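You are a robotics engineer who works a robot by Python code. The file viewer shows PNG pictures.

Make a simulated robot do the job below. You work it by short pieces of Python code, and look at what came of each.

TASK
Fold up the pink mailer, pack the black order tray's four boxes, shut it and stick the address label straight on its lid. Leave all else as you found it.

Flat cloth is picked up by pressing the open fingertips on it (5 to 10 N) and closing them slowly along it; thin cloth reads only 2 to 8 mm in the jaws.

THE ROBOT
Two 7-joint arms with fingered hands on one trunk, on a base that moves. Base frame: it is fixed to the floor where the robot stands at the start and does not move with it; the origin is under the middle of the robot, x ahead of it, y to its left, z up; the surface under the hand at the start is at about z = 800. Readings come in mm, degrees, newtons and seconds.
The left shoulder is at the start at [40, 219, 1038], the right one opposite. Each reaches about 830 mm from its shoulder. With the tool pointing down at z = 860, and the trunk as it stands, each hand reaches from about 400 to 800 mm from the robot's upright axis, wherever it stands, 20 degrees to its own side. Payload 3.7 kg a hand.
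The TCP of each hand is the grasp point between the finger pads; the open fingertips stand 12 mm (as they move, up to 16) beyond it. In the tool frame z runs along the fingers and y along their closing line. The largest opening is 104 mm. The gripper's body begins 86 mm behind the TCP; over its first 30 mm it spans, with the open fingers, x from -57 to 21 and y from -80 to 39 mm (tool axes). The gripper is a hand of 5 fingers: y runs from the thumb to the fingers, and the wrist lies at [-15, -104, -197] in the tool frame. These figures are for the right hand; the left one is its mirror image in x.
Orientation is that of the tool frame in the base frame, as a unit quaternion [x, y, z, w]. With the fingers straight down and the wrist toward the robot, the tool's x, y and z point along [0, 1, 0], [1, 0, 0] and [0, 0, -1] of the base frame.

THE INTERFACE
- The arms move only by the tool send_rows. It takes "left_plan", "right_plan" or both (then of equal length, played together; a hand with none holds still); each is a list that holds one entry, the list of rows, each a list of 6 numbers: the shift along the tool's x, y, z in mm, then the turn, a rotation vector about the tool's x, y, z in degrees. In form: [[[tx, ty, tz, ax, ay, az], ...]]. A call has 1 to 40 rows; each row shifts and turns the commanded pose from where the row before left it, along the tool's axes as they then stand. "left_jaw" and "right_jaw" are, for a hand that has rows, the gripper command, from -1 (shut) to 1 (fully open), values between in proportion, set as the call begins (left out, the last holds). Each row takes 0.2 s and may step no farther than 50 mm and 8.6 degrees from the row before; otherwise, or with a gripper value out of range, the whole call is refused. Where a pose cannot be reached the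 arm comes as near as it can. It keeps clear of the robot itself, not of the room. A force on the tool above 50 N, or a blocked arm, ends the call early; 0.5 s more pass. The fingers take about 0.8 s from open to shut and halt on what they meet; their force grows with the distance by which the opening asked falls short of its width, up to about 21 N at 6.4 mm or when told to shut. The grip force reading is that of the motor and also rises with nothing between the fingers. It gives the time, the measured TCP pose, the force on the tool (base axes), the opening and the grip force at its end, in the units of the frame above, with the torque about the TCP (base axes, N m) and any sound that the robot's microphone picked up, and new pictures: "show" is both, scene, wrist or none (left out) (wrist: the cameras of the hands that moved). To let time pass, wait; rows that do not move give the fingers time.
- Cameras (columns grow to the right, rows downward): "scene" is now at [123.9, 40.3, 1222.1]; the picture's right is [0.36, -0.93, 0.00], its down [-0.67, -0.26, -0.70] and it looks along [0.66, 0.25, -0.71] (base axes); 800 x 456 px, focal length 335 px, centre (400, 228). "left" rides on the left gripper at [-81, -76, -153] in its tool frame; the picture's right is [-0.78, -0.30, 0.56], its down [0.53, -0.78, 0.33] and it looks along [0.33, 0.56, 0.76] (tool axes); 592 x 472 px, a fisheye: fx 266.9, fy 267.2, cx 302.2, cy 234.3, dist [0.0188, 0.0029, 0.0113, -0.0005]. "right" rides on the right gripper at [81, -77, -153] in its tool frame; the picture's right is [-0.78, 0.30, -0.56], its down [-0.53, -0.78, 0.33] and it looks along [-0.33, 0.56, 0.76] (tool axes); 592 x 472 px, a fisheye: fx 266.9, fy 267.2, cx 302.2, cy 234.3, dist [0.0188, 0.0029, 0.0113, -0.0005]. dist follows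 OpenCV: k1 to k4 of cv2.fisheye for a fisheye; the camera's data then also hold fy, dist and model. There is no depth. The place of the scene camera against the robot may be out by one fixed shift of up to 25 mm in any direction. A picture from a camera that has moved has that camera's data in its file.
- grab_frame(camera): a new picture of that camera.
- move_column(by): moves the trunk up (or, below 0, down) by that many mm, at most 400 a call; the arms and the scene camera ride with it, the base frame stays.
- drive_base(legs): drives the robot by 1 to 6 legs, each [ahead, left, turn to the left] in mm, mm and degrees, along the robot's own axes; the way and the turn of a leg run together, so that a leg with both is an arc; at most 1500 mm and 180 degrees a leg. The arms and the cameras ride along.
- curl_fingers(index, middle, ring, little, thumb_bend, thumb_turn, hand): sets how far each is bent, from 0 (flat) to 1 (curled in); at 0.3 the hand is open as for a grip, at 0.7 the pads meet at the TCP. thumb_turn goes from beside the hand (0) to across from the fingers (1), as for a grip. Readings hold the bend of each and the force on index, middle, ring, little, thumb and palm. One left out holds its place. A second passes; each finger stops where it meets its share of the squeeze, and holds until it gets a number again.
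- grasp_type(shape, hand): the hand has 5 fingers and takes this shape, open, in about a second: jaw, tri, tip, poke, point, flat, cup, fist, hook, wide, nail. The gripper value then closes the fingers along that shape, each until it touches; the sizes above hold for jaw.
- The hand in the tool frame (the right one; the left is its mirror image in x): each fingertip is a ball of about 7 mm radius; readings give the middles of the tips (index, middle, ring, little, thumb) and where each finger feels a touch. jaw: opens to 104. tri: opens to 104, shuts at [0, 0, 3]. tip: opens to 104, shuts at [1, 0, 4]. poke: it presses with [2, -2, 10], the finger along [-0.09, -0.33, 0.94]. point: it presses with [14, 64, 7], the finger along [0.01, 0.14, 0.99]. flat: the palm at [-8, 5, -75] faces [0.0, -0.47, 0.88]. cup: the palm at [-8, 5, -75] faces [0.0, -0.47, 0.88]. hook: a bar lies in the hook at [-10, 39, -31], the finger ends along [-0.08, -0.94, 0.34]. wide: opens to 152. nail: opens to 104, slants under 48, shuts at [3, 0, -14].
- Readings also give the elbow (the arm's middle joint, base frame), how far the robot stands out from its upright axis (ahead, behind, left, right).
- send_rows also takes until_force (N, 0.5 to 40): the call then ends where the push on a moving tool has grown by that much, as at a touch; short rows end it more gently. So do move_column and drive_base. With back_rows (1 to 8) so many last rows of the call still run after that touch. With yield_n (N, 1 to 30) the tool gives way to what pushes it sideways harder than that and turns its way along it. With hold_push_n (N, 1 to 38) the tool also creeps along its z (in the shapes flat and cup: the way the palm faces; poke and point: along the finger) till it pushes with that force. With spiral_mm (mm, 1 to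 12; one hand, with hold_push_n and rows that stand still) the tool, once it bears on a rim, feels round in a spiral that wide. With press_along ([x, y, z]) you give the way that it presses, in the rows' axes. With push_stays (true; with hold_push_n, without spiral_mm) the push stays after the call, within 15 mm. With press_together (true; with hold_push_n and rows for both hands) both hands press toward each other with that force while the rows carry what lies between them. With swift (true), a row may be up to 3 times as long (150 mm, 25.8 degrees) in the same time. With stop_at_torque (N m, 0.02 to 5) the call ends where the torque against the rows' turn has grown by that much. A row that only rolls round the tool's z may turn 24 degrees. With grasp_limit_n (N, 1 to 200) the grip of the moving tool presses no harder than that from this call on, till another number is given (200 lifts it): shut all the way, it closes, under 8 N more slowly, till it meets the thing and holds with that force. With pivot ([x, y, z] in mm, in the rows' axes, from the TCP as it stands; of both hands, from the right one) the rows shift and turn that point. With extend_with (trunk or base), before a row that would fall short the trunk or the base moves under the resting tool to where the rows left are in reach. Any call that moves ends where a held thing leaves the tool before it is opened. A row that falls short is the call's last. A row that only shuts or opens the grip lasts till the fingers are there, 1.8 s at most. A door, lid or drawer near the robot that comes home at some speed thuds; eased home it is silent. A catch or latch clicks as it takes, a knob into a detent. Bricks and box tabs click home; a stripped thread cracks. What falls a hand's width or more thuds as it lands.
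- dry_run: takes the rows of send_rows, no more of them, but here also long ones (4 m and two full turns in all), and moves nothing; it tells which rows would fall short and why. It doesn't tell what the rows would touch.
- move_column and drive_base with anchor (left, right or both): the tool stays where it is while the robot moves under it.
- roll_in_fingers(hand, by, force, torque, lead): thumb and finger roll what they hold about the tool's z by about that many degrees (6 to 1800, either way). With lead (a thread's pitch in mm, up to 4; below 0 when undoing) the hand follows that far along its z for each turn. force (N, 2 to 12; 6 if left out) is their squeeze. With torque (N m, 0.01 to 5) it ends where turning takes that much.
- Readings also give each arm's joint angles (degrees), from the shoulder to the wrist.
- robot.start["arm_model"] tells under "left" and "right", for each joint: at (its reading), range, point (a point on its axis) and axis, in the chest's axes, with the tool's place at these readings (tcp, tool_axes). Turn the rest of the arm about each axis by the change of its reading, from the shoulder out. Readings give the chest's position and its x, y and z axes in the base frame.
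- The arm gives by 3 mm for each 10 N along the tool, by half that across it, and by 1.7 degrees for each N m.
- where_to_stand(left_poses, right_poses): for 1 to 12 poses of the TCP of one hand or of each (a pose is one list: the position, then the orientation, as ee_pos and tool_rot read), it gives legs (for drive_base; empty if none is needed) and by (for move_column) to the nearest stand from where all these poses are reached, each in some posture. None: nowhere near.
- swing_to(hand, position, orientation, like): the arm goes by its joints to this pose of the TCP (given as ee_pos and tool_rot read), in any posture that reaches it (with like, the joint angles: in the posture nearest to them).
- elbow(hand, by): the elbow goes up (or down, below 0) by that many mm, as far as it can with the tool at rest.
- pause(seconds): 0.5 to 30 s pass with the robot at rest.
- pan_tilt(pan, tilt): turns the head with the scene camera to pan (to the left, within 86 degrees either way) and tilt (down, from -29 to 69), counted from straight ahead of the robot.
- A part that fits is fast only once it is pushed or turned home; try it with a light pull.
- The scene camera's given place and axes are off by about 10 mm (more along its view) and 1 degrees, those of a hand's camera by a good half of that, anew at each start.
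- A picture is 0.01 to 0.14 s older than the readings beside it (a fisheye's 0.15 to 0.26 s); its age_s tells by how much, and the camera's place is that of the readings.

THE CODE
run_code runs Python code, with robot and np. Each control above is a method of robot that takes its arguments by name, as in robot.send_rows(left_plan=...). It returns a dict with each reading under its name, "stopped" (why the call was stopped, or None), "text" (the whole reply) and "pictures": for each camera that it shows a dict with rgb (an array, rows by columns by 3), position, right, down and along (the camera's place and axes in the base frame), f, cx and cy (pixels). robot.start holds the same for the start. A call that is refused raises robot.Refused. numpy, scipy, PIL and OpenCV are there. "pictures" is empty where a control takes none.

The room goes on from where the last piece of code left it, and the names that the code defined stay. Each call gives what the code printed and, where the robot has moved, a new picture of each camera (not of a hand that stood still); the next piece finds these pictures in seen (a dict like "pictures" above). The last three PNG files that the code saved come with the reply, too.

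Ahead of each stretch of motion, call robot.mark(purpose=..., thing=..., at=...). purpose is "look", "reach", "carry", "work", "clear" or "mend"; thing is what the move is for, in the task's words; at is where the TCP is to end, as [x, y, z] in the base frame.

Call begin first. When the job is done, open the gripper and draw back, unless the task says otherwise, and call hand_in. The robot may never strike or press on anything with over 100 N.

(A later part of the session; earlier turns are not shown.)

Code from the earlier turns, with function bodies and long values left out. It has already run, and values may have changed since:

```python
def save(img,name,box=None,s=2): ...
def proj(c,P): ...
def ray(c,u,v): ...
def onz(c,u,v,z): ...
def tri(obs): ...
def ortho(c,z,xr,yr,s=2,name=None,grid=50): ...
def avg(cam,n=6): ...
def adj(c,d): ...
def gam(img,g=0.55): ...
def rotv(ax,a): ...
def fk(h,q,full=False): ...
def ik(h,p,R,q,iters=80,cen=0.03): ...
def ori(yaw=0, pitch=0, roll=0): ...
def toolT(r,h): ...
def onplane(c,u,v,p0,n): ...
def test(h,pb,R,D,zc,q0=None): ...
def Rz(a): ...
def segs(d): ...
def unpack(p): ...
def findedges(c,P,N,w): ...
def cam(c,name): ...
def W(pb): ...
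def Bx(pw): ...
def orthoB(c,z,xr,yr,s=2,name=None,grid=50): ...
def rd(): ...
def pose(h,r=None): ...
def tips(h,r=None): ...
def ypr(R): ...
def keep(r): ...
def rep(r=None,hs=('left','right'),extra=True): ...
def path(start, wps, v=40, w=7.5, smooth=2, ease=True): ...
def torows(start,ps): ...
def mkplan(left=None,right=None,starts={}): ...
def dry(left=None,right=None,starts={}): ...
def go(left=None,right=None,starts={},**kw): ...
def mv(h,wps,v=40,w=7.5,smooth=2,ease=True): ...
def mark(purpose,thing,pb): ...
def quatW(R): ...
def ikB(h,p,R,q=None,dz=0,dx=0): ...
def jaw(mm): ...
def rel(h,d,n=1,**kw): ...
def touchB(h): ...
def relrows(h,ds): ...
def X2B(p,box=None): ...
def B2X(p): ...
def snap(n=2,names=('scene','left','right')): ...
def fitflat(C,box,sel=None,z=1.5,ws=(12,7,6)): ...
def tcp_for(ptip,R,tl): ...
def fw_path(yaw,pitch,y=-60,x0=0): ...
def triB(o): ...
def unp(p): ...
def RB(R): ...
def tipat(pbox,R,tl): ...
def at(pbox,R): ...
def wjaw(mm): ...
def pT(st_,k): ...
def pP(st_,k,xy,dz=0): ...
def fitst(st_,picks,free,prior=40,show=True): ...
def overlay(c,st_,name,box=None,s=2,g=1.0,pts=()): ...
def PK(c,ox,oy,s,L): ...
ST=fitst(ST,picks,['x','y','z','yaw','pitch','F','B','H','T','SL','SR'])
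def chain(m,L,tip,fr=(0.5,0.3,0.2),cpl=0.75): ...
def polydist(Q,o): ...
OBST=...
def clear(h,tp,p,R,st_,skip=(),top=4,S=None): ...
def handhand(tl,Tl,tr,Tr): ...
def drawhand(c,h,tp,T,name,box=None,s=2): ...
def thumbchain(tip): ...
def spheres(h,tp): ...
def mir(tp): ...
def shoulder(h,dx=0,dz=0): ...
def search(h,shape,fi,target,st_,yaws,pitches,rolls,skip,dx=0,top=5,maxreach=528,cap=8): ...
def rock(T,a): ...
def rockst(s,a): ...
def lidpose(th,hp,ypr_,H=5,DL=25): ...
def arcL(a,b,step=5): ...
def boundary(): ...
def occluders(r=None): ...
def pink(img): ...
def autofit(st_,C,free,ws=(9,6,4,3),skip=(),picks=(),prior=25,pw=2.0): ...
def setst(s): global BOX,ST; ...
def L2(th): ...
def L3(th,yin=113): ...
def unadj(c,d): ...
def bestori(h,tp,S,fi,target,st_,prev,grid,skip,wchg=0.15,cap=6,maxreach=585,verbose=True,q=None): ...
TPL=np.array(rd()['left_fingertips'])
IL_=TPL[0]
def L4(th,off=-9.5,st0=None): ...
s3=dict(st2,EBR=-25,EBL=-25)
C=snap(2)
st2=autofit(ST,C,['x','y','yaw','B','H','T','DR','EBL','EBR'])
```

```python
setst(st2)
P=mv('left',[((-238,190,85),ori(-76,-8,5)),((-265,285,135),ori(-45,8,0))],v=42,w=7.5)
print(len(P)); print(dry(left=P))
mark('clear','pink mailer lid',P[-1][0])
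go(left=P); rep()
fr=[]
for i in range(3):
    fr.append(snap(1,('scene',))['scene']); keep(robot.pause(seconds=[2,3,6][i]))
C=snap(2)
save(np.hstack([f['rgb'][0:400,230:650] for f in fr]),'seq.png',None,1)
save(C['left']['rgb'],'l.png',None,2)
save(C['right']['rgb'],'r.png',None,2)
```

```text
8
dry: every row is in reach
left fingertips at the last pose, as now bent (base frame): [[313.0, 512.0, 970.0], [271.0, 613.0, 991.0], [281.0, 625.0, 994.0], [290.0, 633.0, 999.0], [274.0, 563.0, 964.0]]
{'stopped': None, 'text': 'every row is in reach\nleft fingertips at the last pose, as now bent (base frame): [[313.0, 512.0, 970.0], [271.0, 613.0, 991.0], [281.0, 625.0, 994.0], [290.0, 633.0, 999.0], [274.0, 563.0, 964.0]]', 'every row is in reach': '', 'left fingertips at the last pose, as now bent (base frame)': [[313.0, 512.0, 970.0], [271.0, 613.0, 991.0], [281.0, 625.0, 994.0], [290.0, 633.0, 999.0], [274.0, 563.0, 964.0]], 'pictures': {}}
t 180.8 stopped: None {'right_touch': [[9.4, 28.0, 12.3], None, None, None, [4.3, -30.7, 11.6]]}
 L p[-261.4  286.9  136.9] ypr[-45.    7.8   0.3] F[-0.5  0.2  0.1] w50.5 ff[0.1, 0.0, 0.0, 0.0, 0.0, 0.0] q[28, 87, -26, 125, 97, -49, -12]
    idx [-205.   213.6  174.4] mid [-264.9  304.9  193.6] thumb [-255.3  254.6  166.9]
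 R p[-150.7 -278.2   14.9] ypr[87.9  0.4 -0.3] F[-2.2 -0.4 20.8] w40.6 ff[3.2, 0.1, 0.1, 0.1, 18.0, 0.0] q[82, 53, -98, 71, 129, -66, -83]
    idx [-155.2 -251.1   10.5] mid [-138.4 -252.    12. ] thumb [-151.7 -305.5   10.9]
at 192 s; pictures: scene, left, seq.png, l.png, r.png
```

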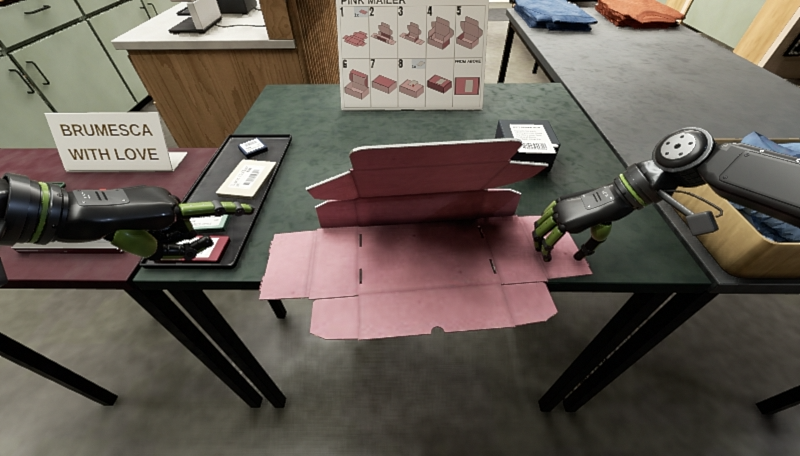

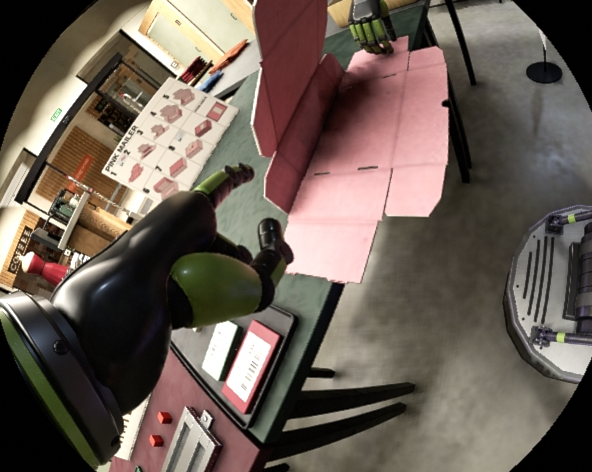

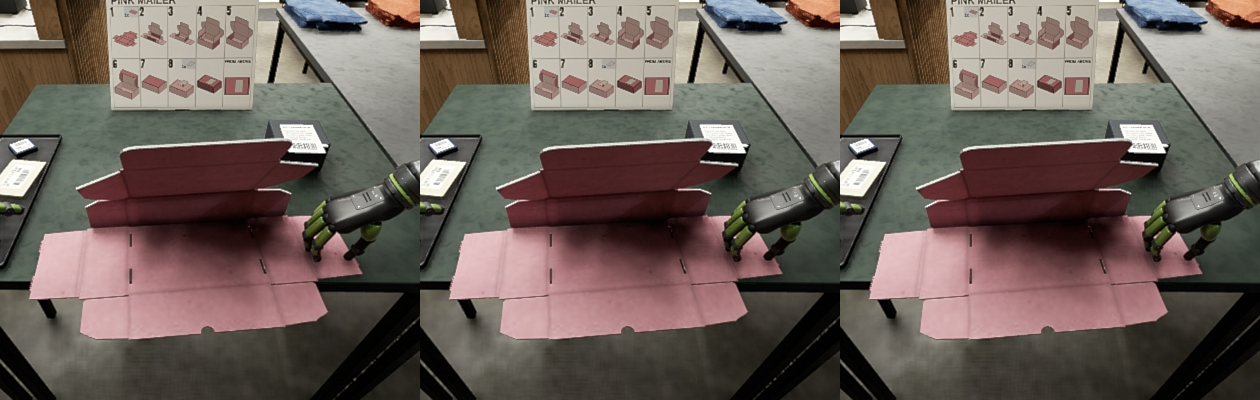

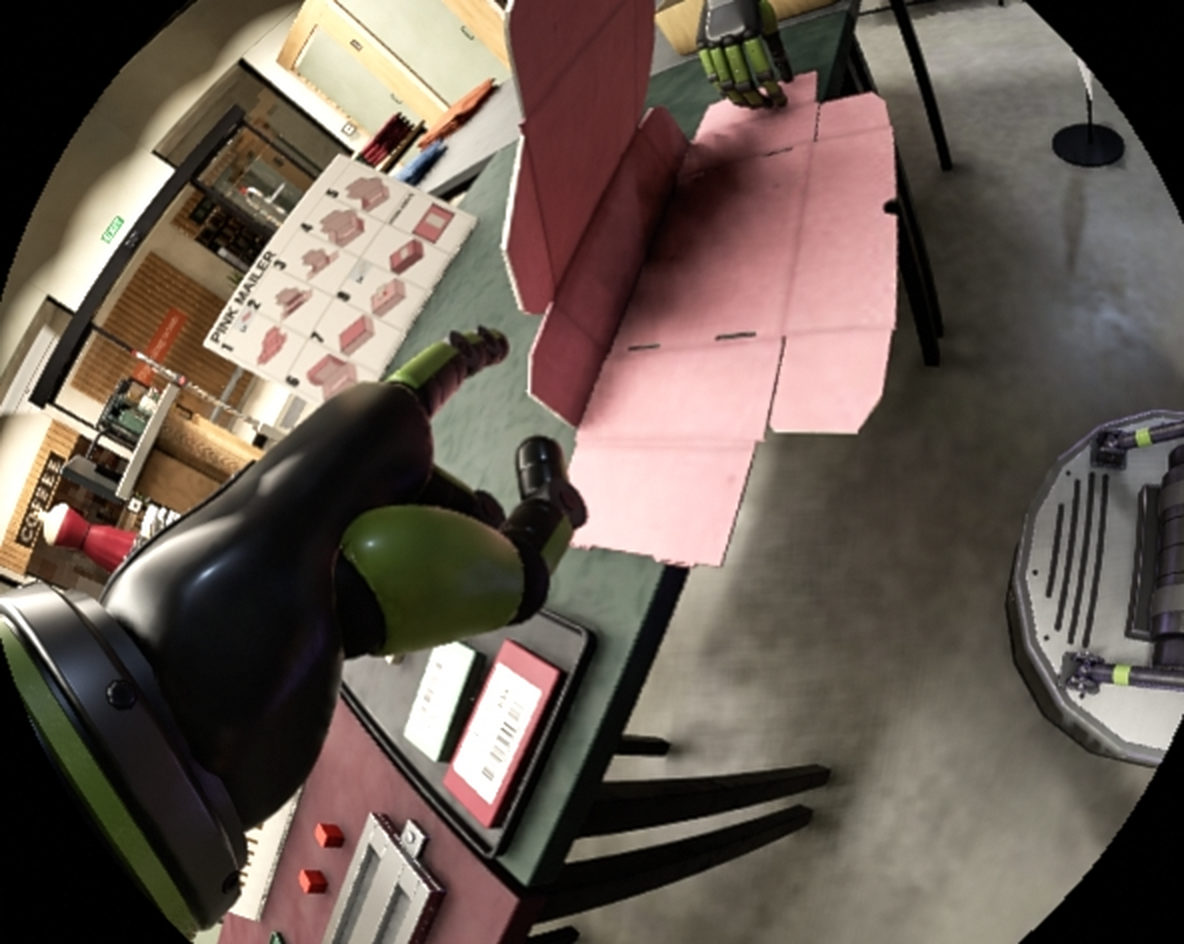

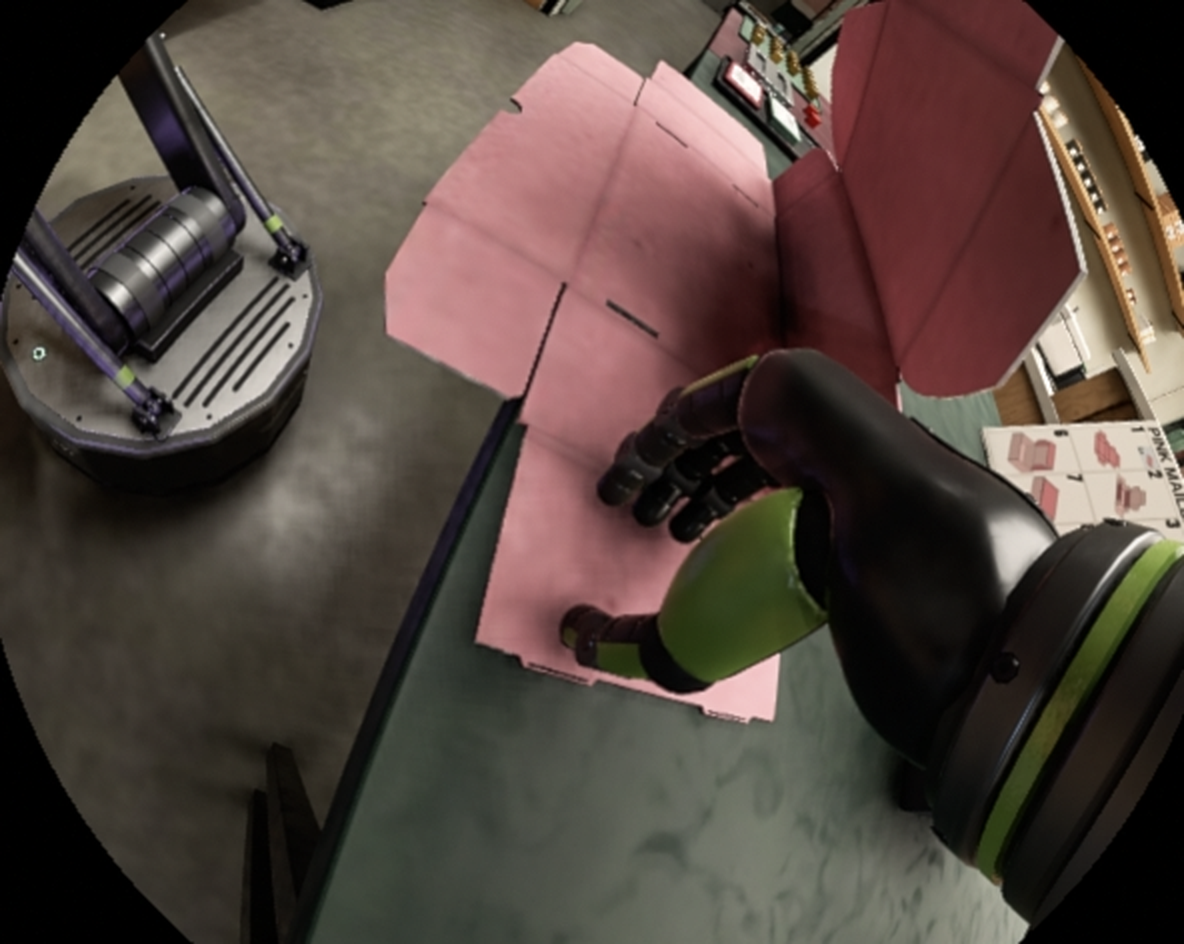

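```python
picks=PK(C['right'],0,0,2,[('H',(313.3,-113),(1036,103)),('DR',(284.5,-182.8),(1082,270)),('H',(159.3,-113),(900,372)),('H',(159.3,113),(836,168)),('H',(313.3,113),(888,2))])+PK(C['left'],0,0,2,[('H',(313.3,113),(523,128)),('DL',(284.5,182.8),(504,245)),('EBL',(140.5,196.5),(530,392)),('EBL',(83.3,194),(578,428))])+PK(C['scene'],0,0,1,[('DL',(284.5,182.8),(306,188)),('DR',(284.5,-182.8),(549,164))])
st=dict(ST); st.update(B=80,H=25,T=0,EBL=0,EBR=0)
st=fitst(st,picks,['B','H','DL','DR','EBL'])
st2=autofit(st,C,['x','y','yaw','B','H','T','DL','DR','EBL','EBR','F'],picks=picks)
overlay(C['scene'],st2,'s.png',(230,120,650,360),3)
overlay(C['left'],st2,'l.png',None,2)
overlay(C['right'],st2,'r.png',None,2)
```

```text
{'B': 92.5, 'H': 33.1, 'DL': 11.9, 'DR': 0.1, 'EBL': 0.9} res [1.3 0.8 2.6 5.3 2.6 0.8 3.1 2.3 1.5 1.1 2.3]
{'x': (-135.9, 0.2), 'y': (-34.4, 0.2), 'yaw': (5.6, 0.1), 'B': (92.2, 0.5), 'H': (33.7, 0.7), 'T': (0.6, 1.8), 'DL': (12.5, 0.5), 'DR': (-0.0, 0.4), 'EBL': (2.5, 0.7), 'EBR': (-0.0, 1.1), 'F': (2.3, 0.4)} [131, 138, 110] med 0.51
at 192 s; pictures: s.png, l.png, r.png
```

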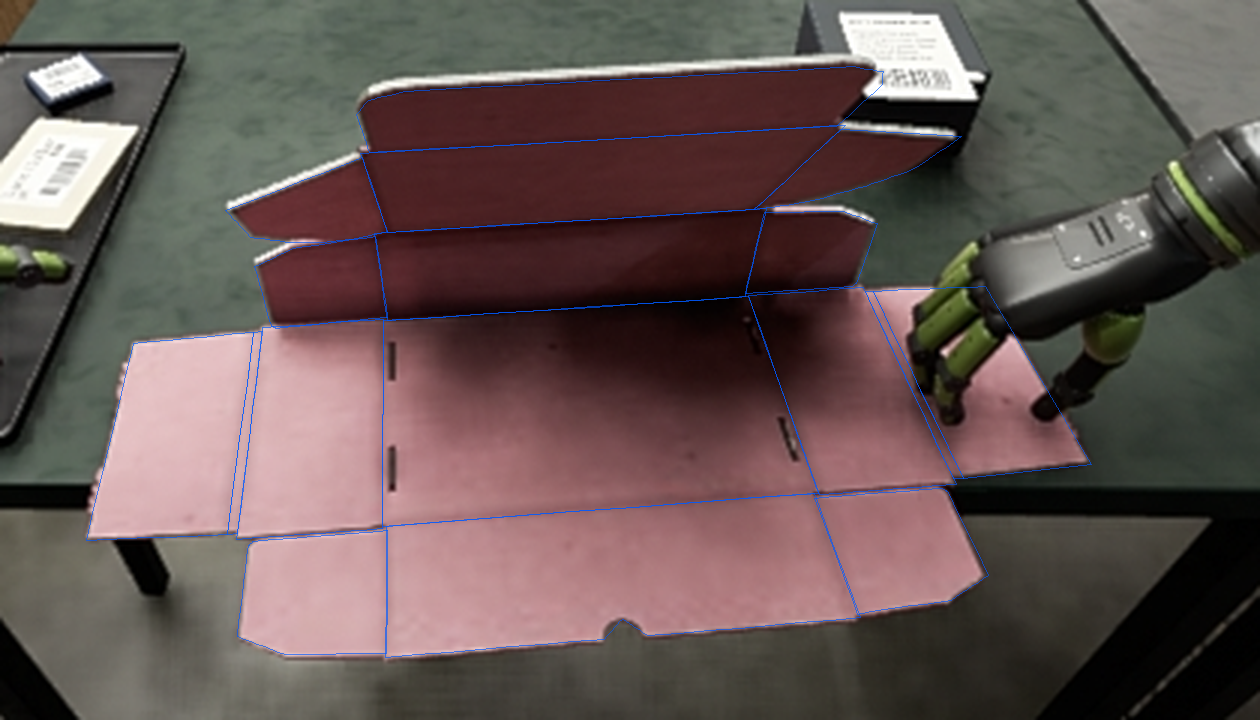

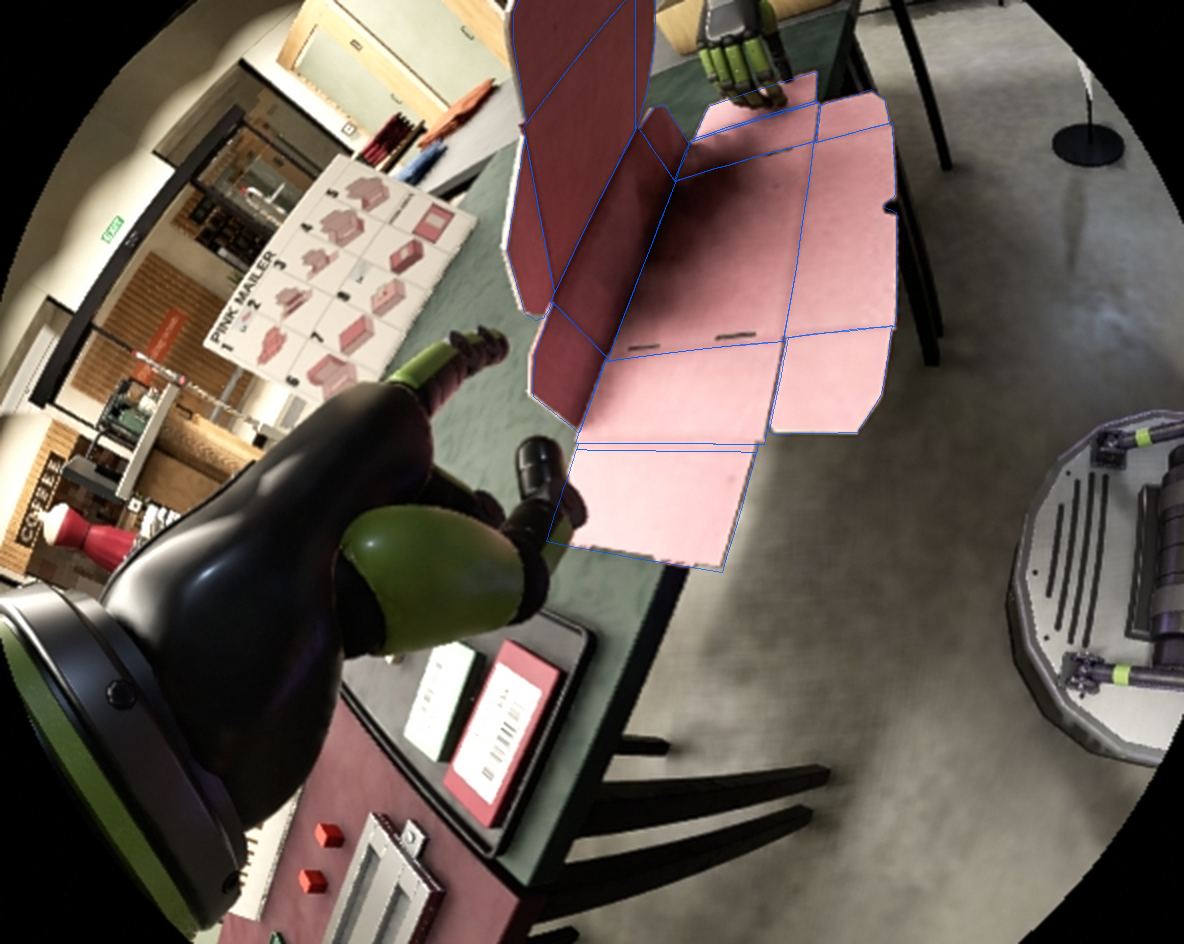

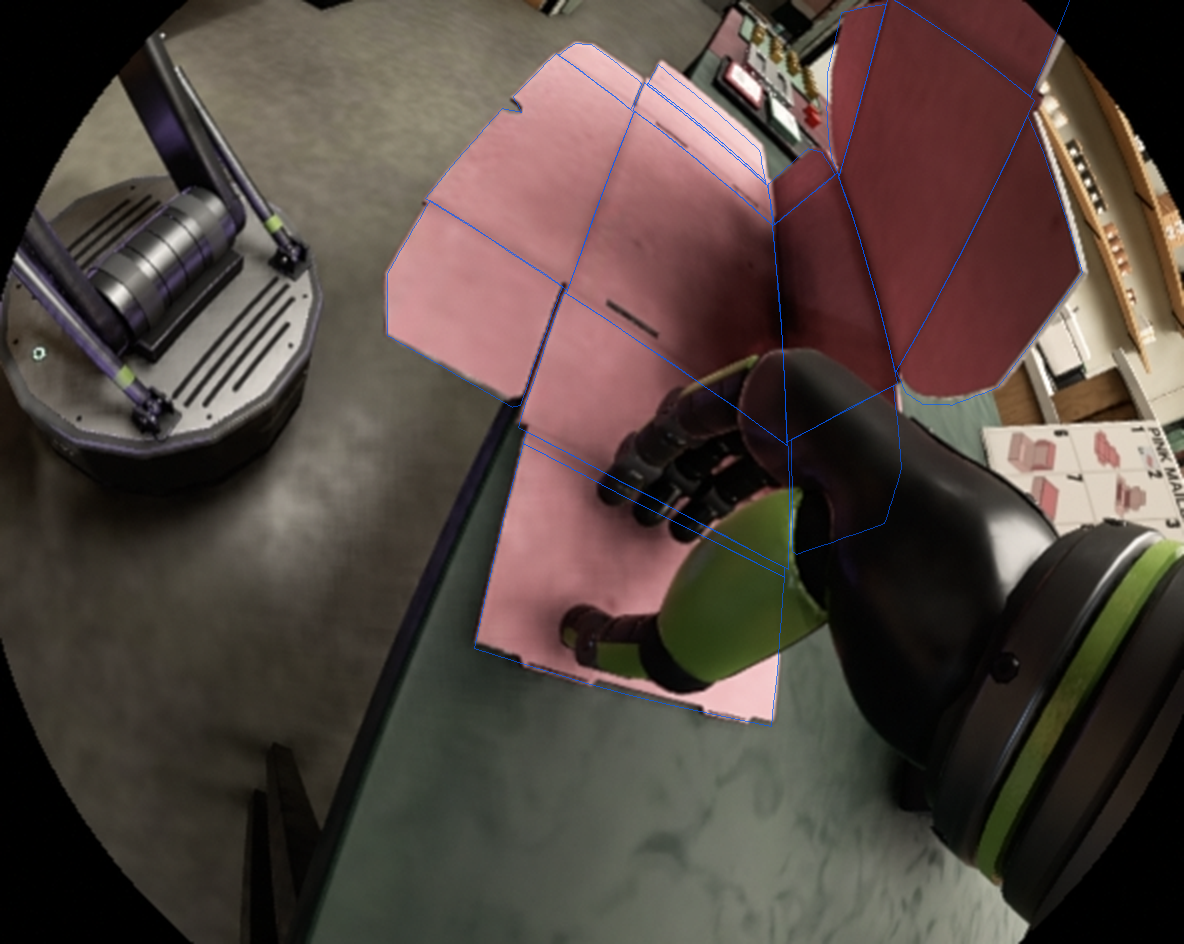

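```python
setst(dict(st2,F=0,EBL=0,EBR=0,DR=0,T=0))
r=rd(); print([k for k in r.keys()])
print(TPL, IL_, OBST)
pL,RL=pose('left'); TL=(np.array(tips('left'))-pL)@RL; print(TL.round(1))
def earpath(h,ear,es,oris,rad=55,zz=40,off=-9.0,tl=None,st0=None):
    out=[];sg=1 if ear[2]=='L' else -1; sx=1 if ear[1]=='B' else -1
    for e,o in zip(es,oris):
        s=dict(st0 or ST); s[ear]=e; R=RB(ori(*o))
        out.append((pP(s,ear,(sx*(80+zz),sg*(120.5+rad)),off)-R@tl,R,s))
    return out
es=[-14,0,20,45,70,95,120,142]; os_=[(np.interp(e,[0,142],[-92,-72]),13,0) for e in es]
EP=earpath('left','EBL',es,os_,tl=TL[0]); S=spheres('left',TL); q=None
for e,(p,R,s) in zip(es,EP):
    q,t=ikB('left',p,R,q); print(e,p.round(0),clear('left',TL,p,R,s,[('EBL',['i3'])],3,S),t[:60])
```

```text
['stopped', 'text', 'clock', 'left_ee_pos', 'left_tool_rot', 'left_wrist_force', 'left_mean force', 'left_wrist_torque', 'left_grip_width', 'left_finger_force', 'left_shape', 'left_bend', 'left_finger forces', 'left_fingertips', 'left_joint angles', 'left_elbow', 'right_ee_pos', 'right_tool_rot', 'right_wrist_force', 'right_mean force', 'right_still pressing with', 'right_wrist_torque', 'right_grip_width', 'right_finger_force', 'right_shape', 'right_bend', 'right_finger forces', 'right_fingertips', 'right_touch', 'right_joint angles', 'right_elbow', 'trunk travel left (down, up)', 'robot x, y, heading', 'stands out', 'chest position', 'chest axes', 'head pan, tilt', 'pictures']
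[[-12.1  95.9 -24.8]
 [ 10.6  -7.3 -58.2]
 [ 25.   -9.4 -62.3]
 [ 37.1 -10.8 -66.7]
 [-18.4  31.  -26.1]] [-12.1  95.9 -24.8] {'table': ((-200, -525, -35), (620, 480, 0.7)), 'tray': ((-168, 313, 0), (262, 478, 14)), 'trayboxes': ((-165, 325, 0), (245, 465, 32)), 'disp': ((118, -345, 0), (228, -221, 73)), 'label': ((83, -322, 69), (202, -239, 76)), 'board': ((418, -230, 0), (520, 200, 310))}
[[-11.8  96.  -24.7]
 [ 10.6  -7.3 -58.2]
 [ 25.   -9.4 -62.3]
 [ 37.1 -10.8 -66.7]
 [-18.4  31.  -26.1]]
-14 [-47. 235.  -3.] [(-3.1, 'EBL', 'i2'), (11.9, 'table', 't2'), (20.0, 'IL', 't2')] e  11 a  1 mar  15 q[ 69.  19. -37.  17.  91. -89. -99.] elb
0 [-60. 237.  -3.] [(0.8, 'EBL', 'i2'), (11.4, 'table', 't2'), (12.0, 'IL', 't2')] e   0 a  0 mar  14 q[  69.   19.  -35.   16.   89.  -90. -10
20 [-83. 235.  -4.] [(4.9, 'EBL', 'i2'), (9.3, 'IL', 't2'), (10.6, 'table', 't2')] e   0 a  0 mar  31 q[ 57.  30. -39.  44.  98. -84. -85.] elb
45 [-110.  224.   -5.] [(8.5, 'IL', 't2'), (9.3, 'EBL', 'i2'), (9.8, 'table', 't2')] e   0 a  0 mar  37 q[ 50.  36. -39.  61.  99. -78. -75.] elb
70 [-130.  204.   -6.] [(7.9, 'IL', 't2'), (9.2, 'table', 't2'), (12.3, 'EBL', 'i2')] e   0 a  0 mar  43 q[ 44.  39. -38.  73.  97. -72. -66.] elb
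95 [-140.  179.   -6.] [(7.6, 'IL', 't2'), (7.6, 'UL', 't2'), (8.6, 'SL', 't2')] e   0 a  0 mar  48 q[ 41.  40. -39.  81.  93. -67. -57.] elb
120 [-139.  155.   -6.] [(7.8, 'SL', 't2'), (9.1, 'table', 't2'), (12.7, 'EBL', 'i2')] e   0 a  0 mar  53 q[ 41.  39. -40.  85.  88. -62. -50.] elb
142 [-131.  137.   -5.] [(7.1, 'DL', 'palm'), (8.2, 'SL', 't2'), (9.5, 'table', 't2')] e   0 a  0 mar  55 q[ 41.  37. -42.  86.  84. -60. -44.] elb
at 192 s; pictures: none, as the robot has not moved
```

```python
es=[-17,0,20,45,70,95,120,142]; os_=[(np.interp(e,[0,60,142],[-82,-80,-68]),8,0) for e in es]
EP=earpath('left','EBL',es,os_,zz=44,tl=TL[0]); q=None
pre=(EP[0][0]+np.array([-12,52,22]),EP[0][1]); pre0=(pre[0]+np.array([-70,15,45]),RB(ori(-72,8,0)))
for e,(p,R,s) in [(None,(*pre0,ST)),(None,(*pre,ST))]+list(zip(es,EP)):
    q,t=ikB('left',p,R,q); print(e,p.round(0),clear('left',TL,p,R,s,[('EBL',['i3'])] if e is not None and e>-10 else [],3,S),t[:60])
P=mv('left',[pre0,pre,EP[0][:2]],v=38)
print(len(P),[clear('left',TL,p,R,ST,[],1,S) for p,R in P]); dry(left=P);
```

```text
None [-142.  304.   76.] [(62.2, 'DL', 'i3'), (65.8, 'trayboxes', 't2'), (72.0, 'EBL', 'i3')] e   0 a  0 mar  40 q[ 49.  54. -37.  81. 100. -75. -55.] elb
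None [-72. 289.  31.] [(25.0, 'EBL', 'i3'), (34.9, 'trayboxes', 'm2'), (42.4, 'tray', 't2')] e   0 a  0 mar  32 q[ 62.  36. -44.  45.  99. -83. -79.] elb
-17 [-60. 237.   9.] [(-6.6, 'EBL', 'i2'), (23.6, 'IL', 't2'), (23.7, 'table', 't2')] e   0 a  0 mar  36 q[ 61.  30. -44.  45.  95. -79. -76.] elb
0 [-76. 241.   8.] [(-1.8, 'EBL', 'i2'), (21.8, 'IL', 't2'), (23.1, 'table', 't2')] e   0 a  0 mar  37 q[ 58.  34. -44.  53.  96. -78. -73.] elb
20 [-97. 238.   8.] [(2.9, 'EBL', 'i2'), (21.0, 'IL', 't2'), (22.3, 'table', 't2')] e   0 a  0 mar  39 q[ 54.  38. -44.  62.  97. -76. -69.] elb
45 [-119.  227.    7.] [(7.8, 'EBL', 'i2'), (20.2, 'IL', 't2'), (21.5, 'table', 't2')] e   0 a  0 mar  42 q[ 50.  41. -44.  72.  96. -73. -63.] elb
70 [-136.  207.    6.] [(11.1, 'EBL', 'i2'), (19.6, 'IL', 't2'), (20.9, 'table', 't2')] e   0 a  0 mar  46 q[ 47.  43. -44.  80.  94. -69. -56.] elb
95 [-147.  182.    6.] [(12.4, 'EBL', 'i2'), (19.3, 'IL', 't2'), (19.3, 'UL', 't2')] e   0 a  0 mar  51 q[ 45.  44. -45.  87.  90. -64. -46.] elb
120 [-147.  157.    6.] [(9.7, 'DL', 'palm'), (12.0, 'EBL', 'i2'), (19.5, 'SL', 't2')] e   0 a  0 mar  53 q[ 45.  43. -48.  91.  85. -60. -37.] elb
142 [-139.  138.    7.] [(-2.5, 'DL', 'palm'), (10.2, 'EBL', 'i2'), (19.9, 'SL', 't2')] e   0 a  0 mar  53 q[ 47.  41. -50.  91.  80. -58. -31.] elb
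9 [[(67.4, 'DL', 'i3')], [(62.0, 'DL', 'i3')], [(58.9, 'DL', 'i3')], [(59.0, 'DL', 'i3')], [(55.7, 'EBL', 'i3')], [(33.0, 'EBL', 'i3')], [(18.2, 'EBL', 'i3')], [(12.7, 'EBL', 'i2')], [(13.0, 'EBL', 'i2')]]
dry: every row is in reach
left fingertips at the last pose, as now bent (base frame): [[461.0, 426.0, 844.0], [473.0, 534.0, 862.0], [487.0, 539.0, 866.0], [499.0, 542.0, 871.0], [449.0, 489.0, 836.0]]
at 192 s; pictures: scene
```

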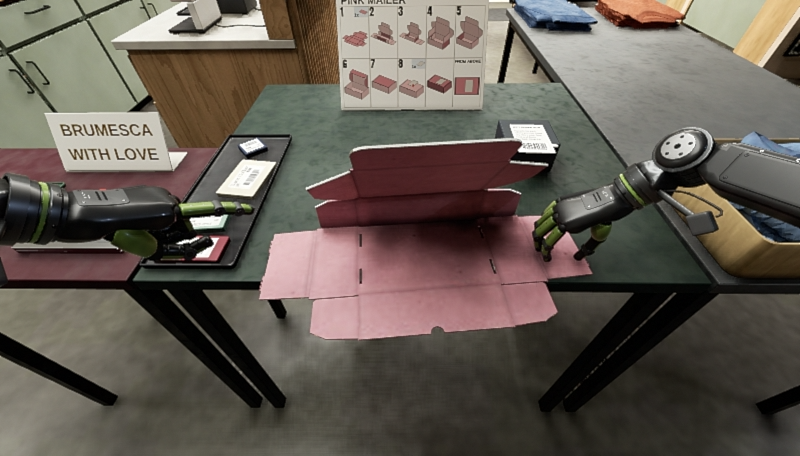

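```python
def EPp(e):
    return earpath('left','EBL',[e],[(np.interp(e,[0,60,142],[-82,-80,-64]),np.interp(e,[0,142],[8,16]),0)],zz=np.interp(e,[0,142],[44,37]),tl=TL[0])[0]
for e in (95,120,145): p,R,s=EPp(e); print(e,clear('left',TL,p,R,s,[('EBL',['i3'])],3,S))
mark('reach','pink mailer back left ear',EP[0][0])
go(left=P); rep(hs=('left',))
P2=mv('left',[EPp(e)[:2] for e in (0,20,45,70,95)],v=14,smooth=1)
mark('work','pink mailer back left ear: fold in',P2[-1][0])
go(left=P2); rep()
C=snap(2)
st2=autofit(dict(ST,EBL=90),C,['x','y','yaw','B','H','EBL'])
overlay(C['scene'],st2,'s.png',(180,120,600,360),3)
overlay(C['left'],st2,'l.png',None,2)
overlay(C['right'],st2,'r.png',(200,0,592,240),3)
```

```text
95 [(6.4, 'UL', 't2'), (6.6, 'IL', 't2'), (6.7, 'SL', 't2')]
120 [(3.2, 'SL', 't2'), (4.5, 'table', 't2'), (13.4, 'EBL', 'i2')]
145 [(0.7, 'SL', 't2'), (2.0, 'table', 't2'), (11.6, 'EBL', 'i2')]
t 194.8 stopped: None {'right_touch': [[10.4, 29.0, 12.8], None, None, None, [3.0, -31.1, 12.5]]}
 L p[-61.3 236.1   5.9] ypr[-76.5   8.   -0.2] F[-0.3  1.   0.2] w50.5 ff[0.0, 0.0, 0.0, 0.0, 0.1, 0.1] q[59, 30, -41, 47, 92, -80, -76]
    idx [-51.2 144.3  43.8] mid [-54.4 253.6  62.5] thumb [-72.7 205.6  36.1]
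t 197.3 stopped: None {'left_touch': [[-11.8, 105.8, -28.4], None, None, None, [-20.2, 33.7, -17.0]], 'right_touch': [[10.0, 26.3, 11.0], [-7.7, 24.8, 11.4], None, None, [2.7, -38.0, 12.0]]}
 L p[-145.7  181.9   -5.1] ypr[-66.9  14.1  -0.5] F[ 0.6 12.1  3.7] w58.4 ff[5.9, 0.0, 0.0, 0.0, 8.2, 0.1] q[37, 43, -38, 88, 91, -60, -50]
    idx [-116.9   96.8   48. ] mid [-143.8  205.7   49.5] thumb [-155.2  155.4   24.8]
 R p[-148.6 -282.5   14.5] ypr[87.7 -0.2 -0.5] F[-0.4 -5.2 20. ] w43.4 ff[2.1, 2.6, 0.0, 0.0, 16.8, 0.0] q[82, 53, -98, 71, 128, -66, -83]
    idx [-153.7 -257.2   12. ] mid [-136.  -256.3   11.9] thumb [-148.6 -316.6   11.7]
{'x': (-158.3, 0.3), 'y': (-43.8, 0.3), 'yaw': (10.5, 0.1), 'B': (107.1, 0.7), 'H': (26.9, 1.8), 'EBL': (90.0, 25.0)} [99, 30, 69] med 0.84
at 197 s; pictures: scene, right, left, s.png, l.png, r.png
```

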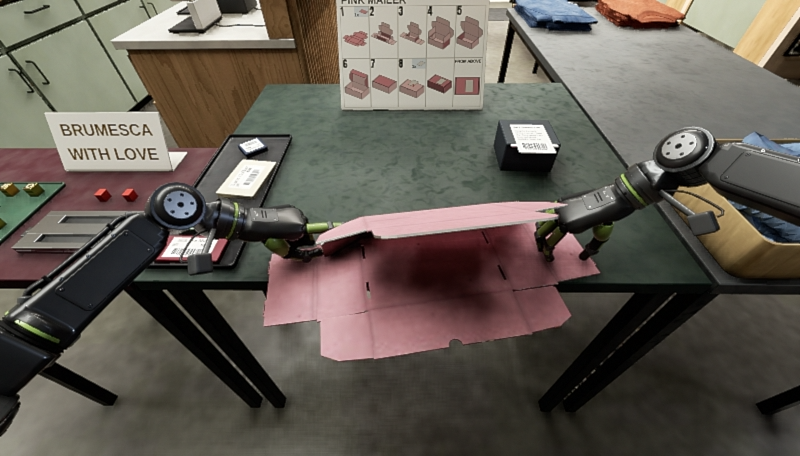

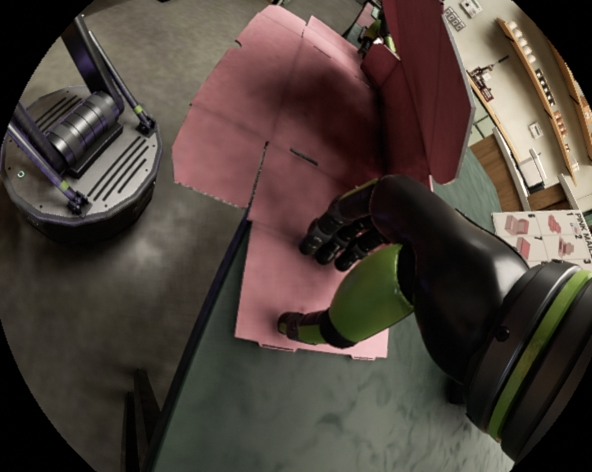

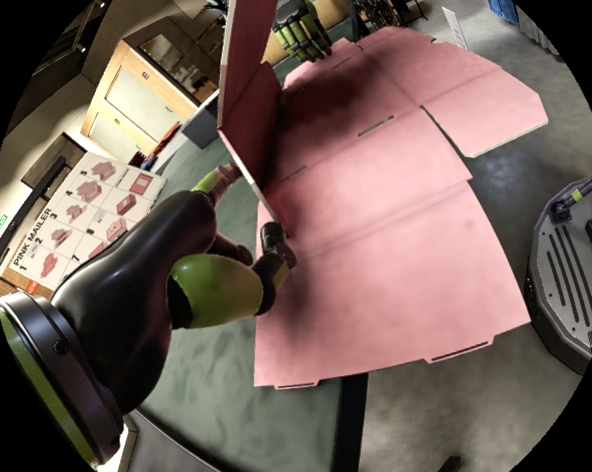

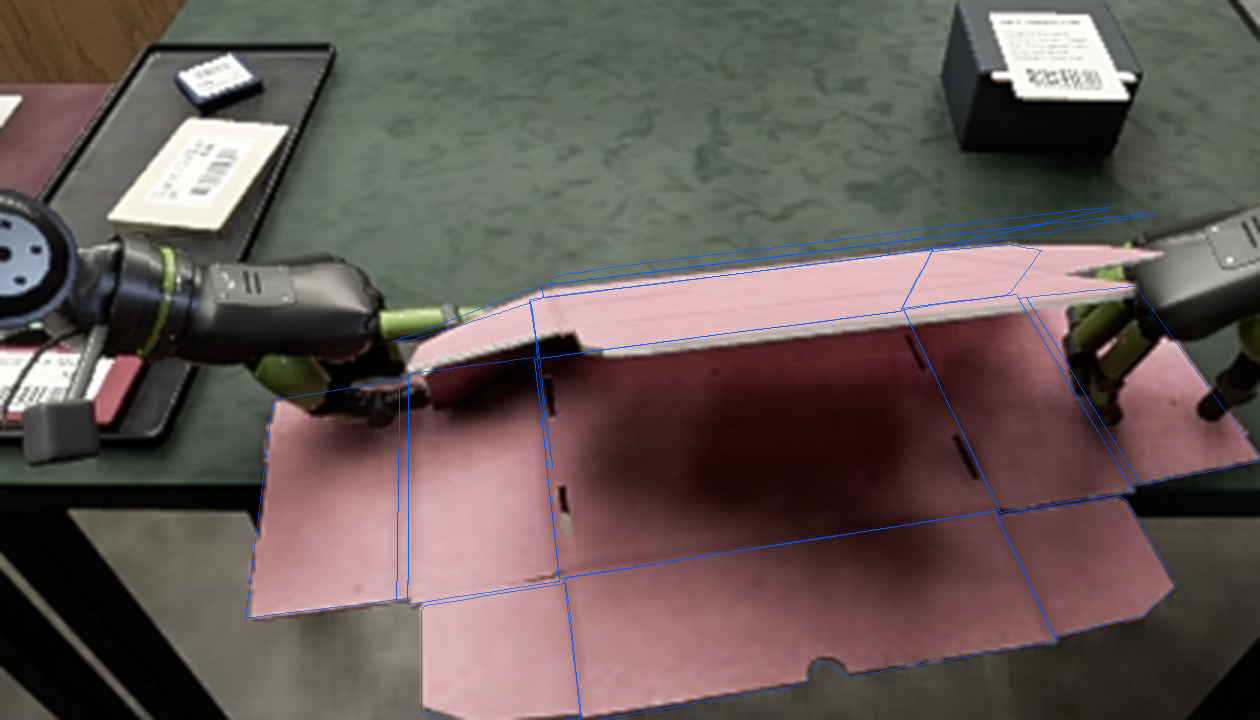

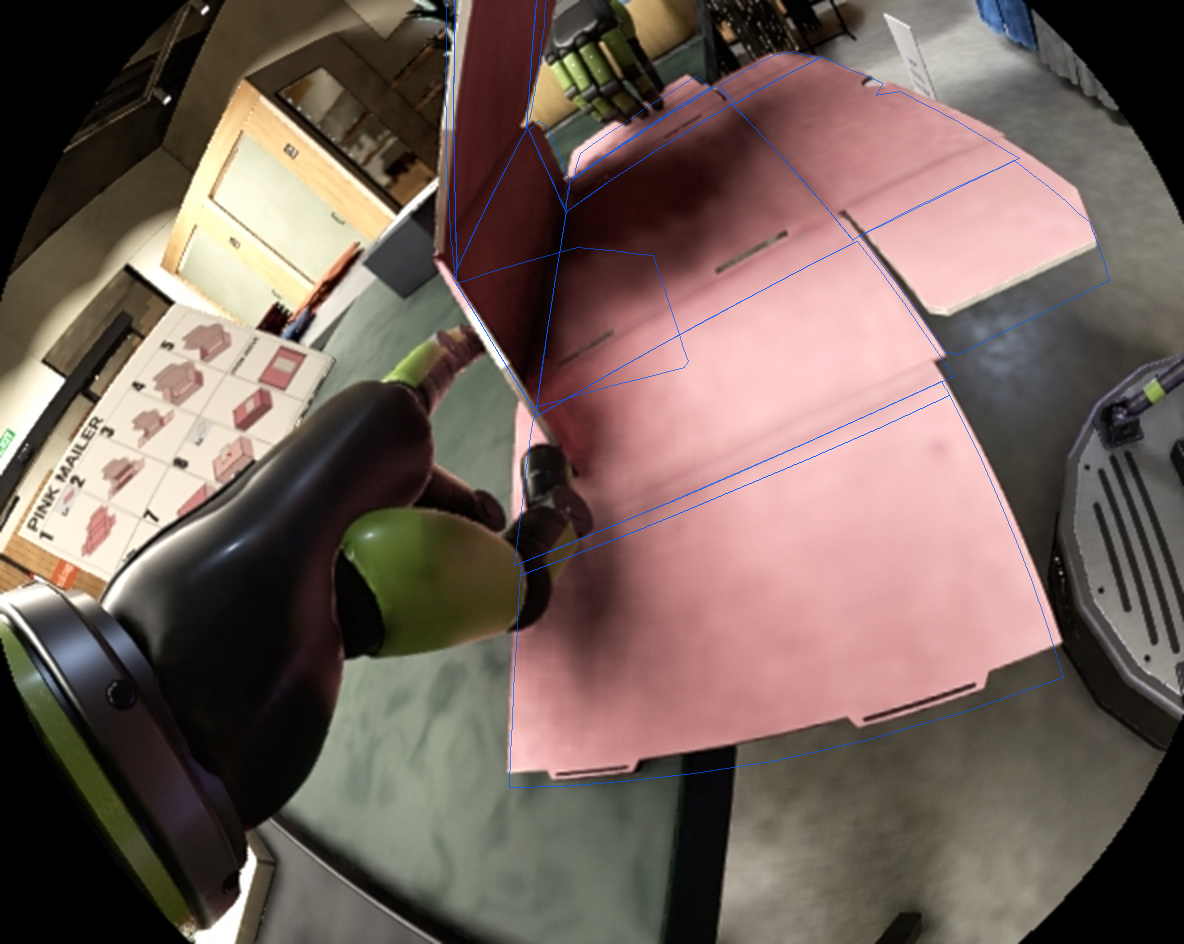

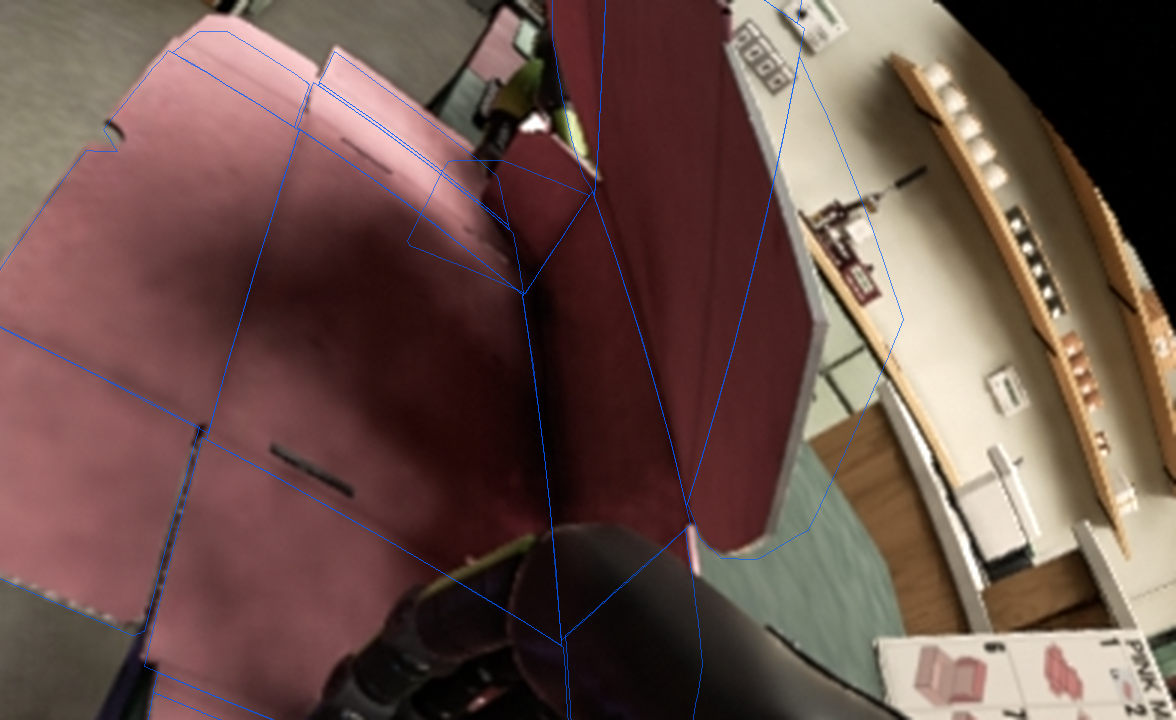

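```python
p,R=pose('left')
P=mv('left',[(p+[12,18,6],R),(p+[22,75,30],R),(p+[-15,115,75],ori(-58,18,0))],v=30,smooth=1)
mark('mend','pink mailer back left ear',P[-1][0])
go(left=P); rep()
keep(robot.pause(seconds=2))
C=snap(2)
save(C['scene']['rgb'],'s.png',(200,100,620,380),3)
save(C['left']['rgb'],'l.png',None,2)
save(C['right']['rgb'],'r.png',None,2)
```

```text
t 198.4 stopped: stopped in row 4 (left hand): the held thing left the tool; the commanded pose is now the measured one {'right_touch': [[6.7, 28.9, 11.8], [-7.2, 25.6, 12.3], None, None, [2.5, -31.9, 12.5]]}
 L p[-135.7  208.2    7.4] ypr[-67.6  13.4  -0.1] F[-0.5 -0.4 -0.2] w50.3 ff[0.3, 0.0, 0.0, 0.0, 0.0, 0.0] q[40, 44, -36, 83, 94, -65, -54]
    idx [-113.4  122.2   53.2] mid [-133.6  231.3   62.3] thumb [-142.8  178.6   38.8]
 R p[-149.  -285.    15.5] ypr[87.8 -0.1 -0.5] F[ 0.1 -8.9 22.1] w40.2 ff[5.2, 0.2, 0.1, 0.0, 17.6, 0.0] q[82, 54, -98, 71, 128, -66, -83]
    idx [-153.8 -256.3   11.1] mid [-136.6 -258.2   11.1] thumb [-149.8 -312.6   12.4]
at 200 s; pictures: scene, right, left, s.png, l.png, r.png
```

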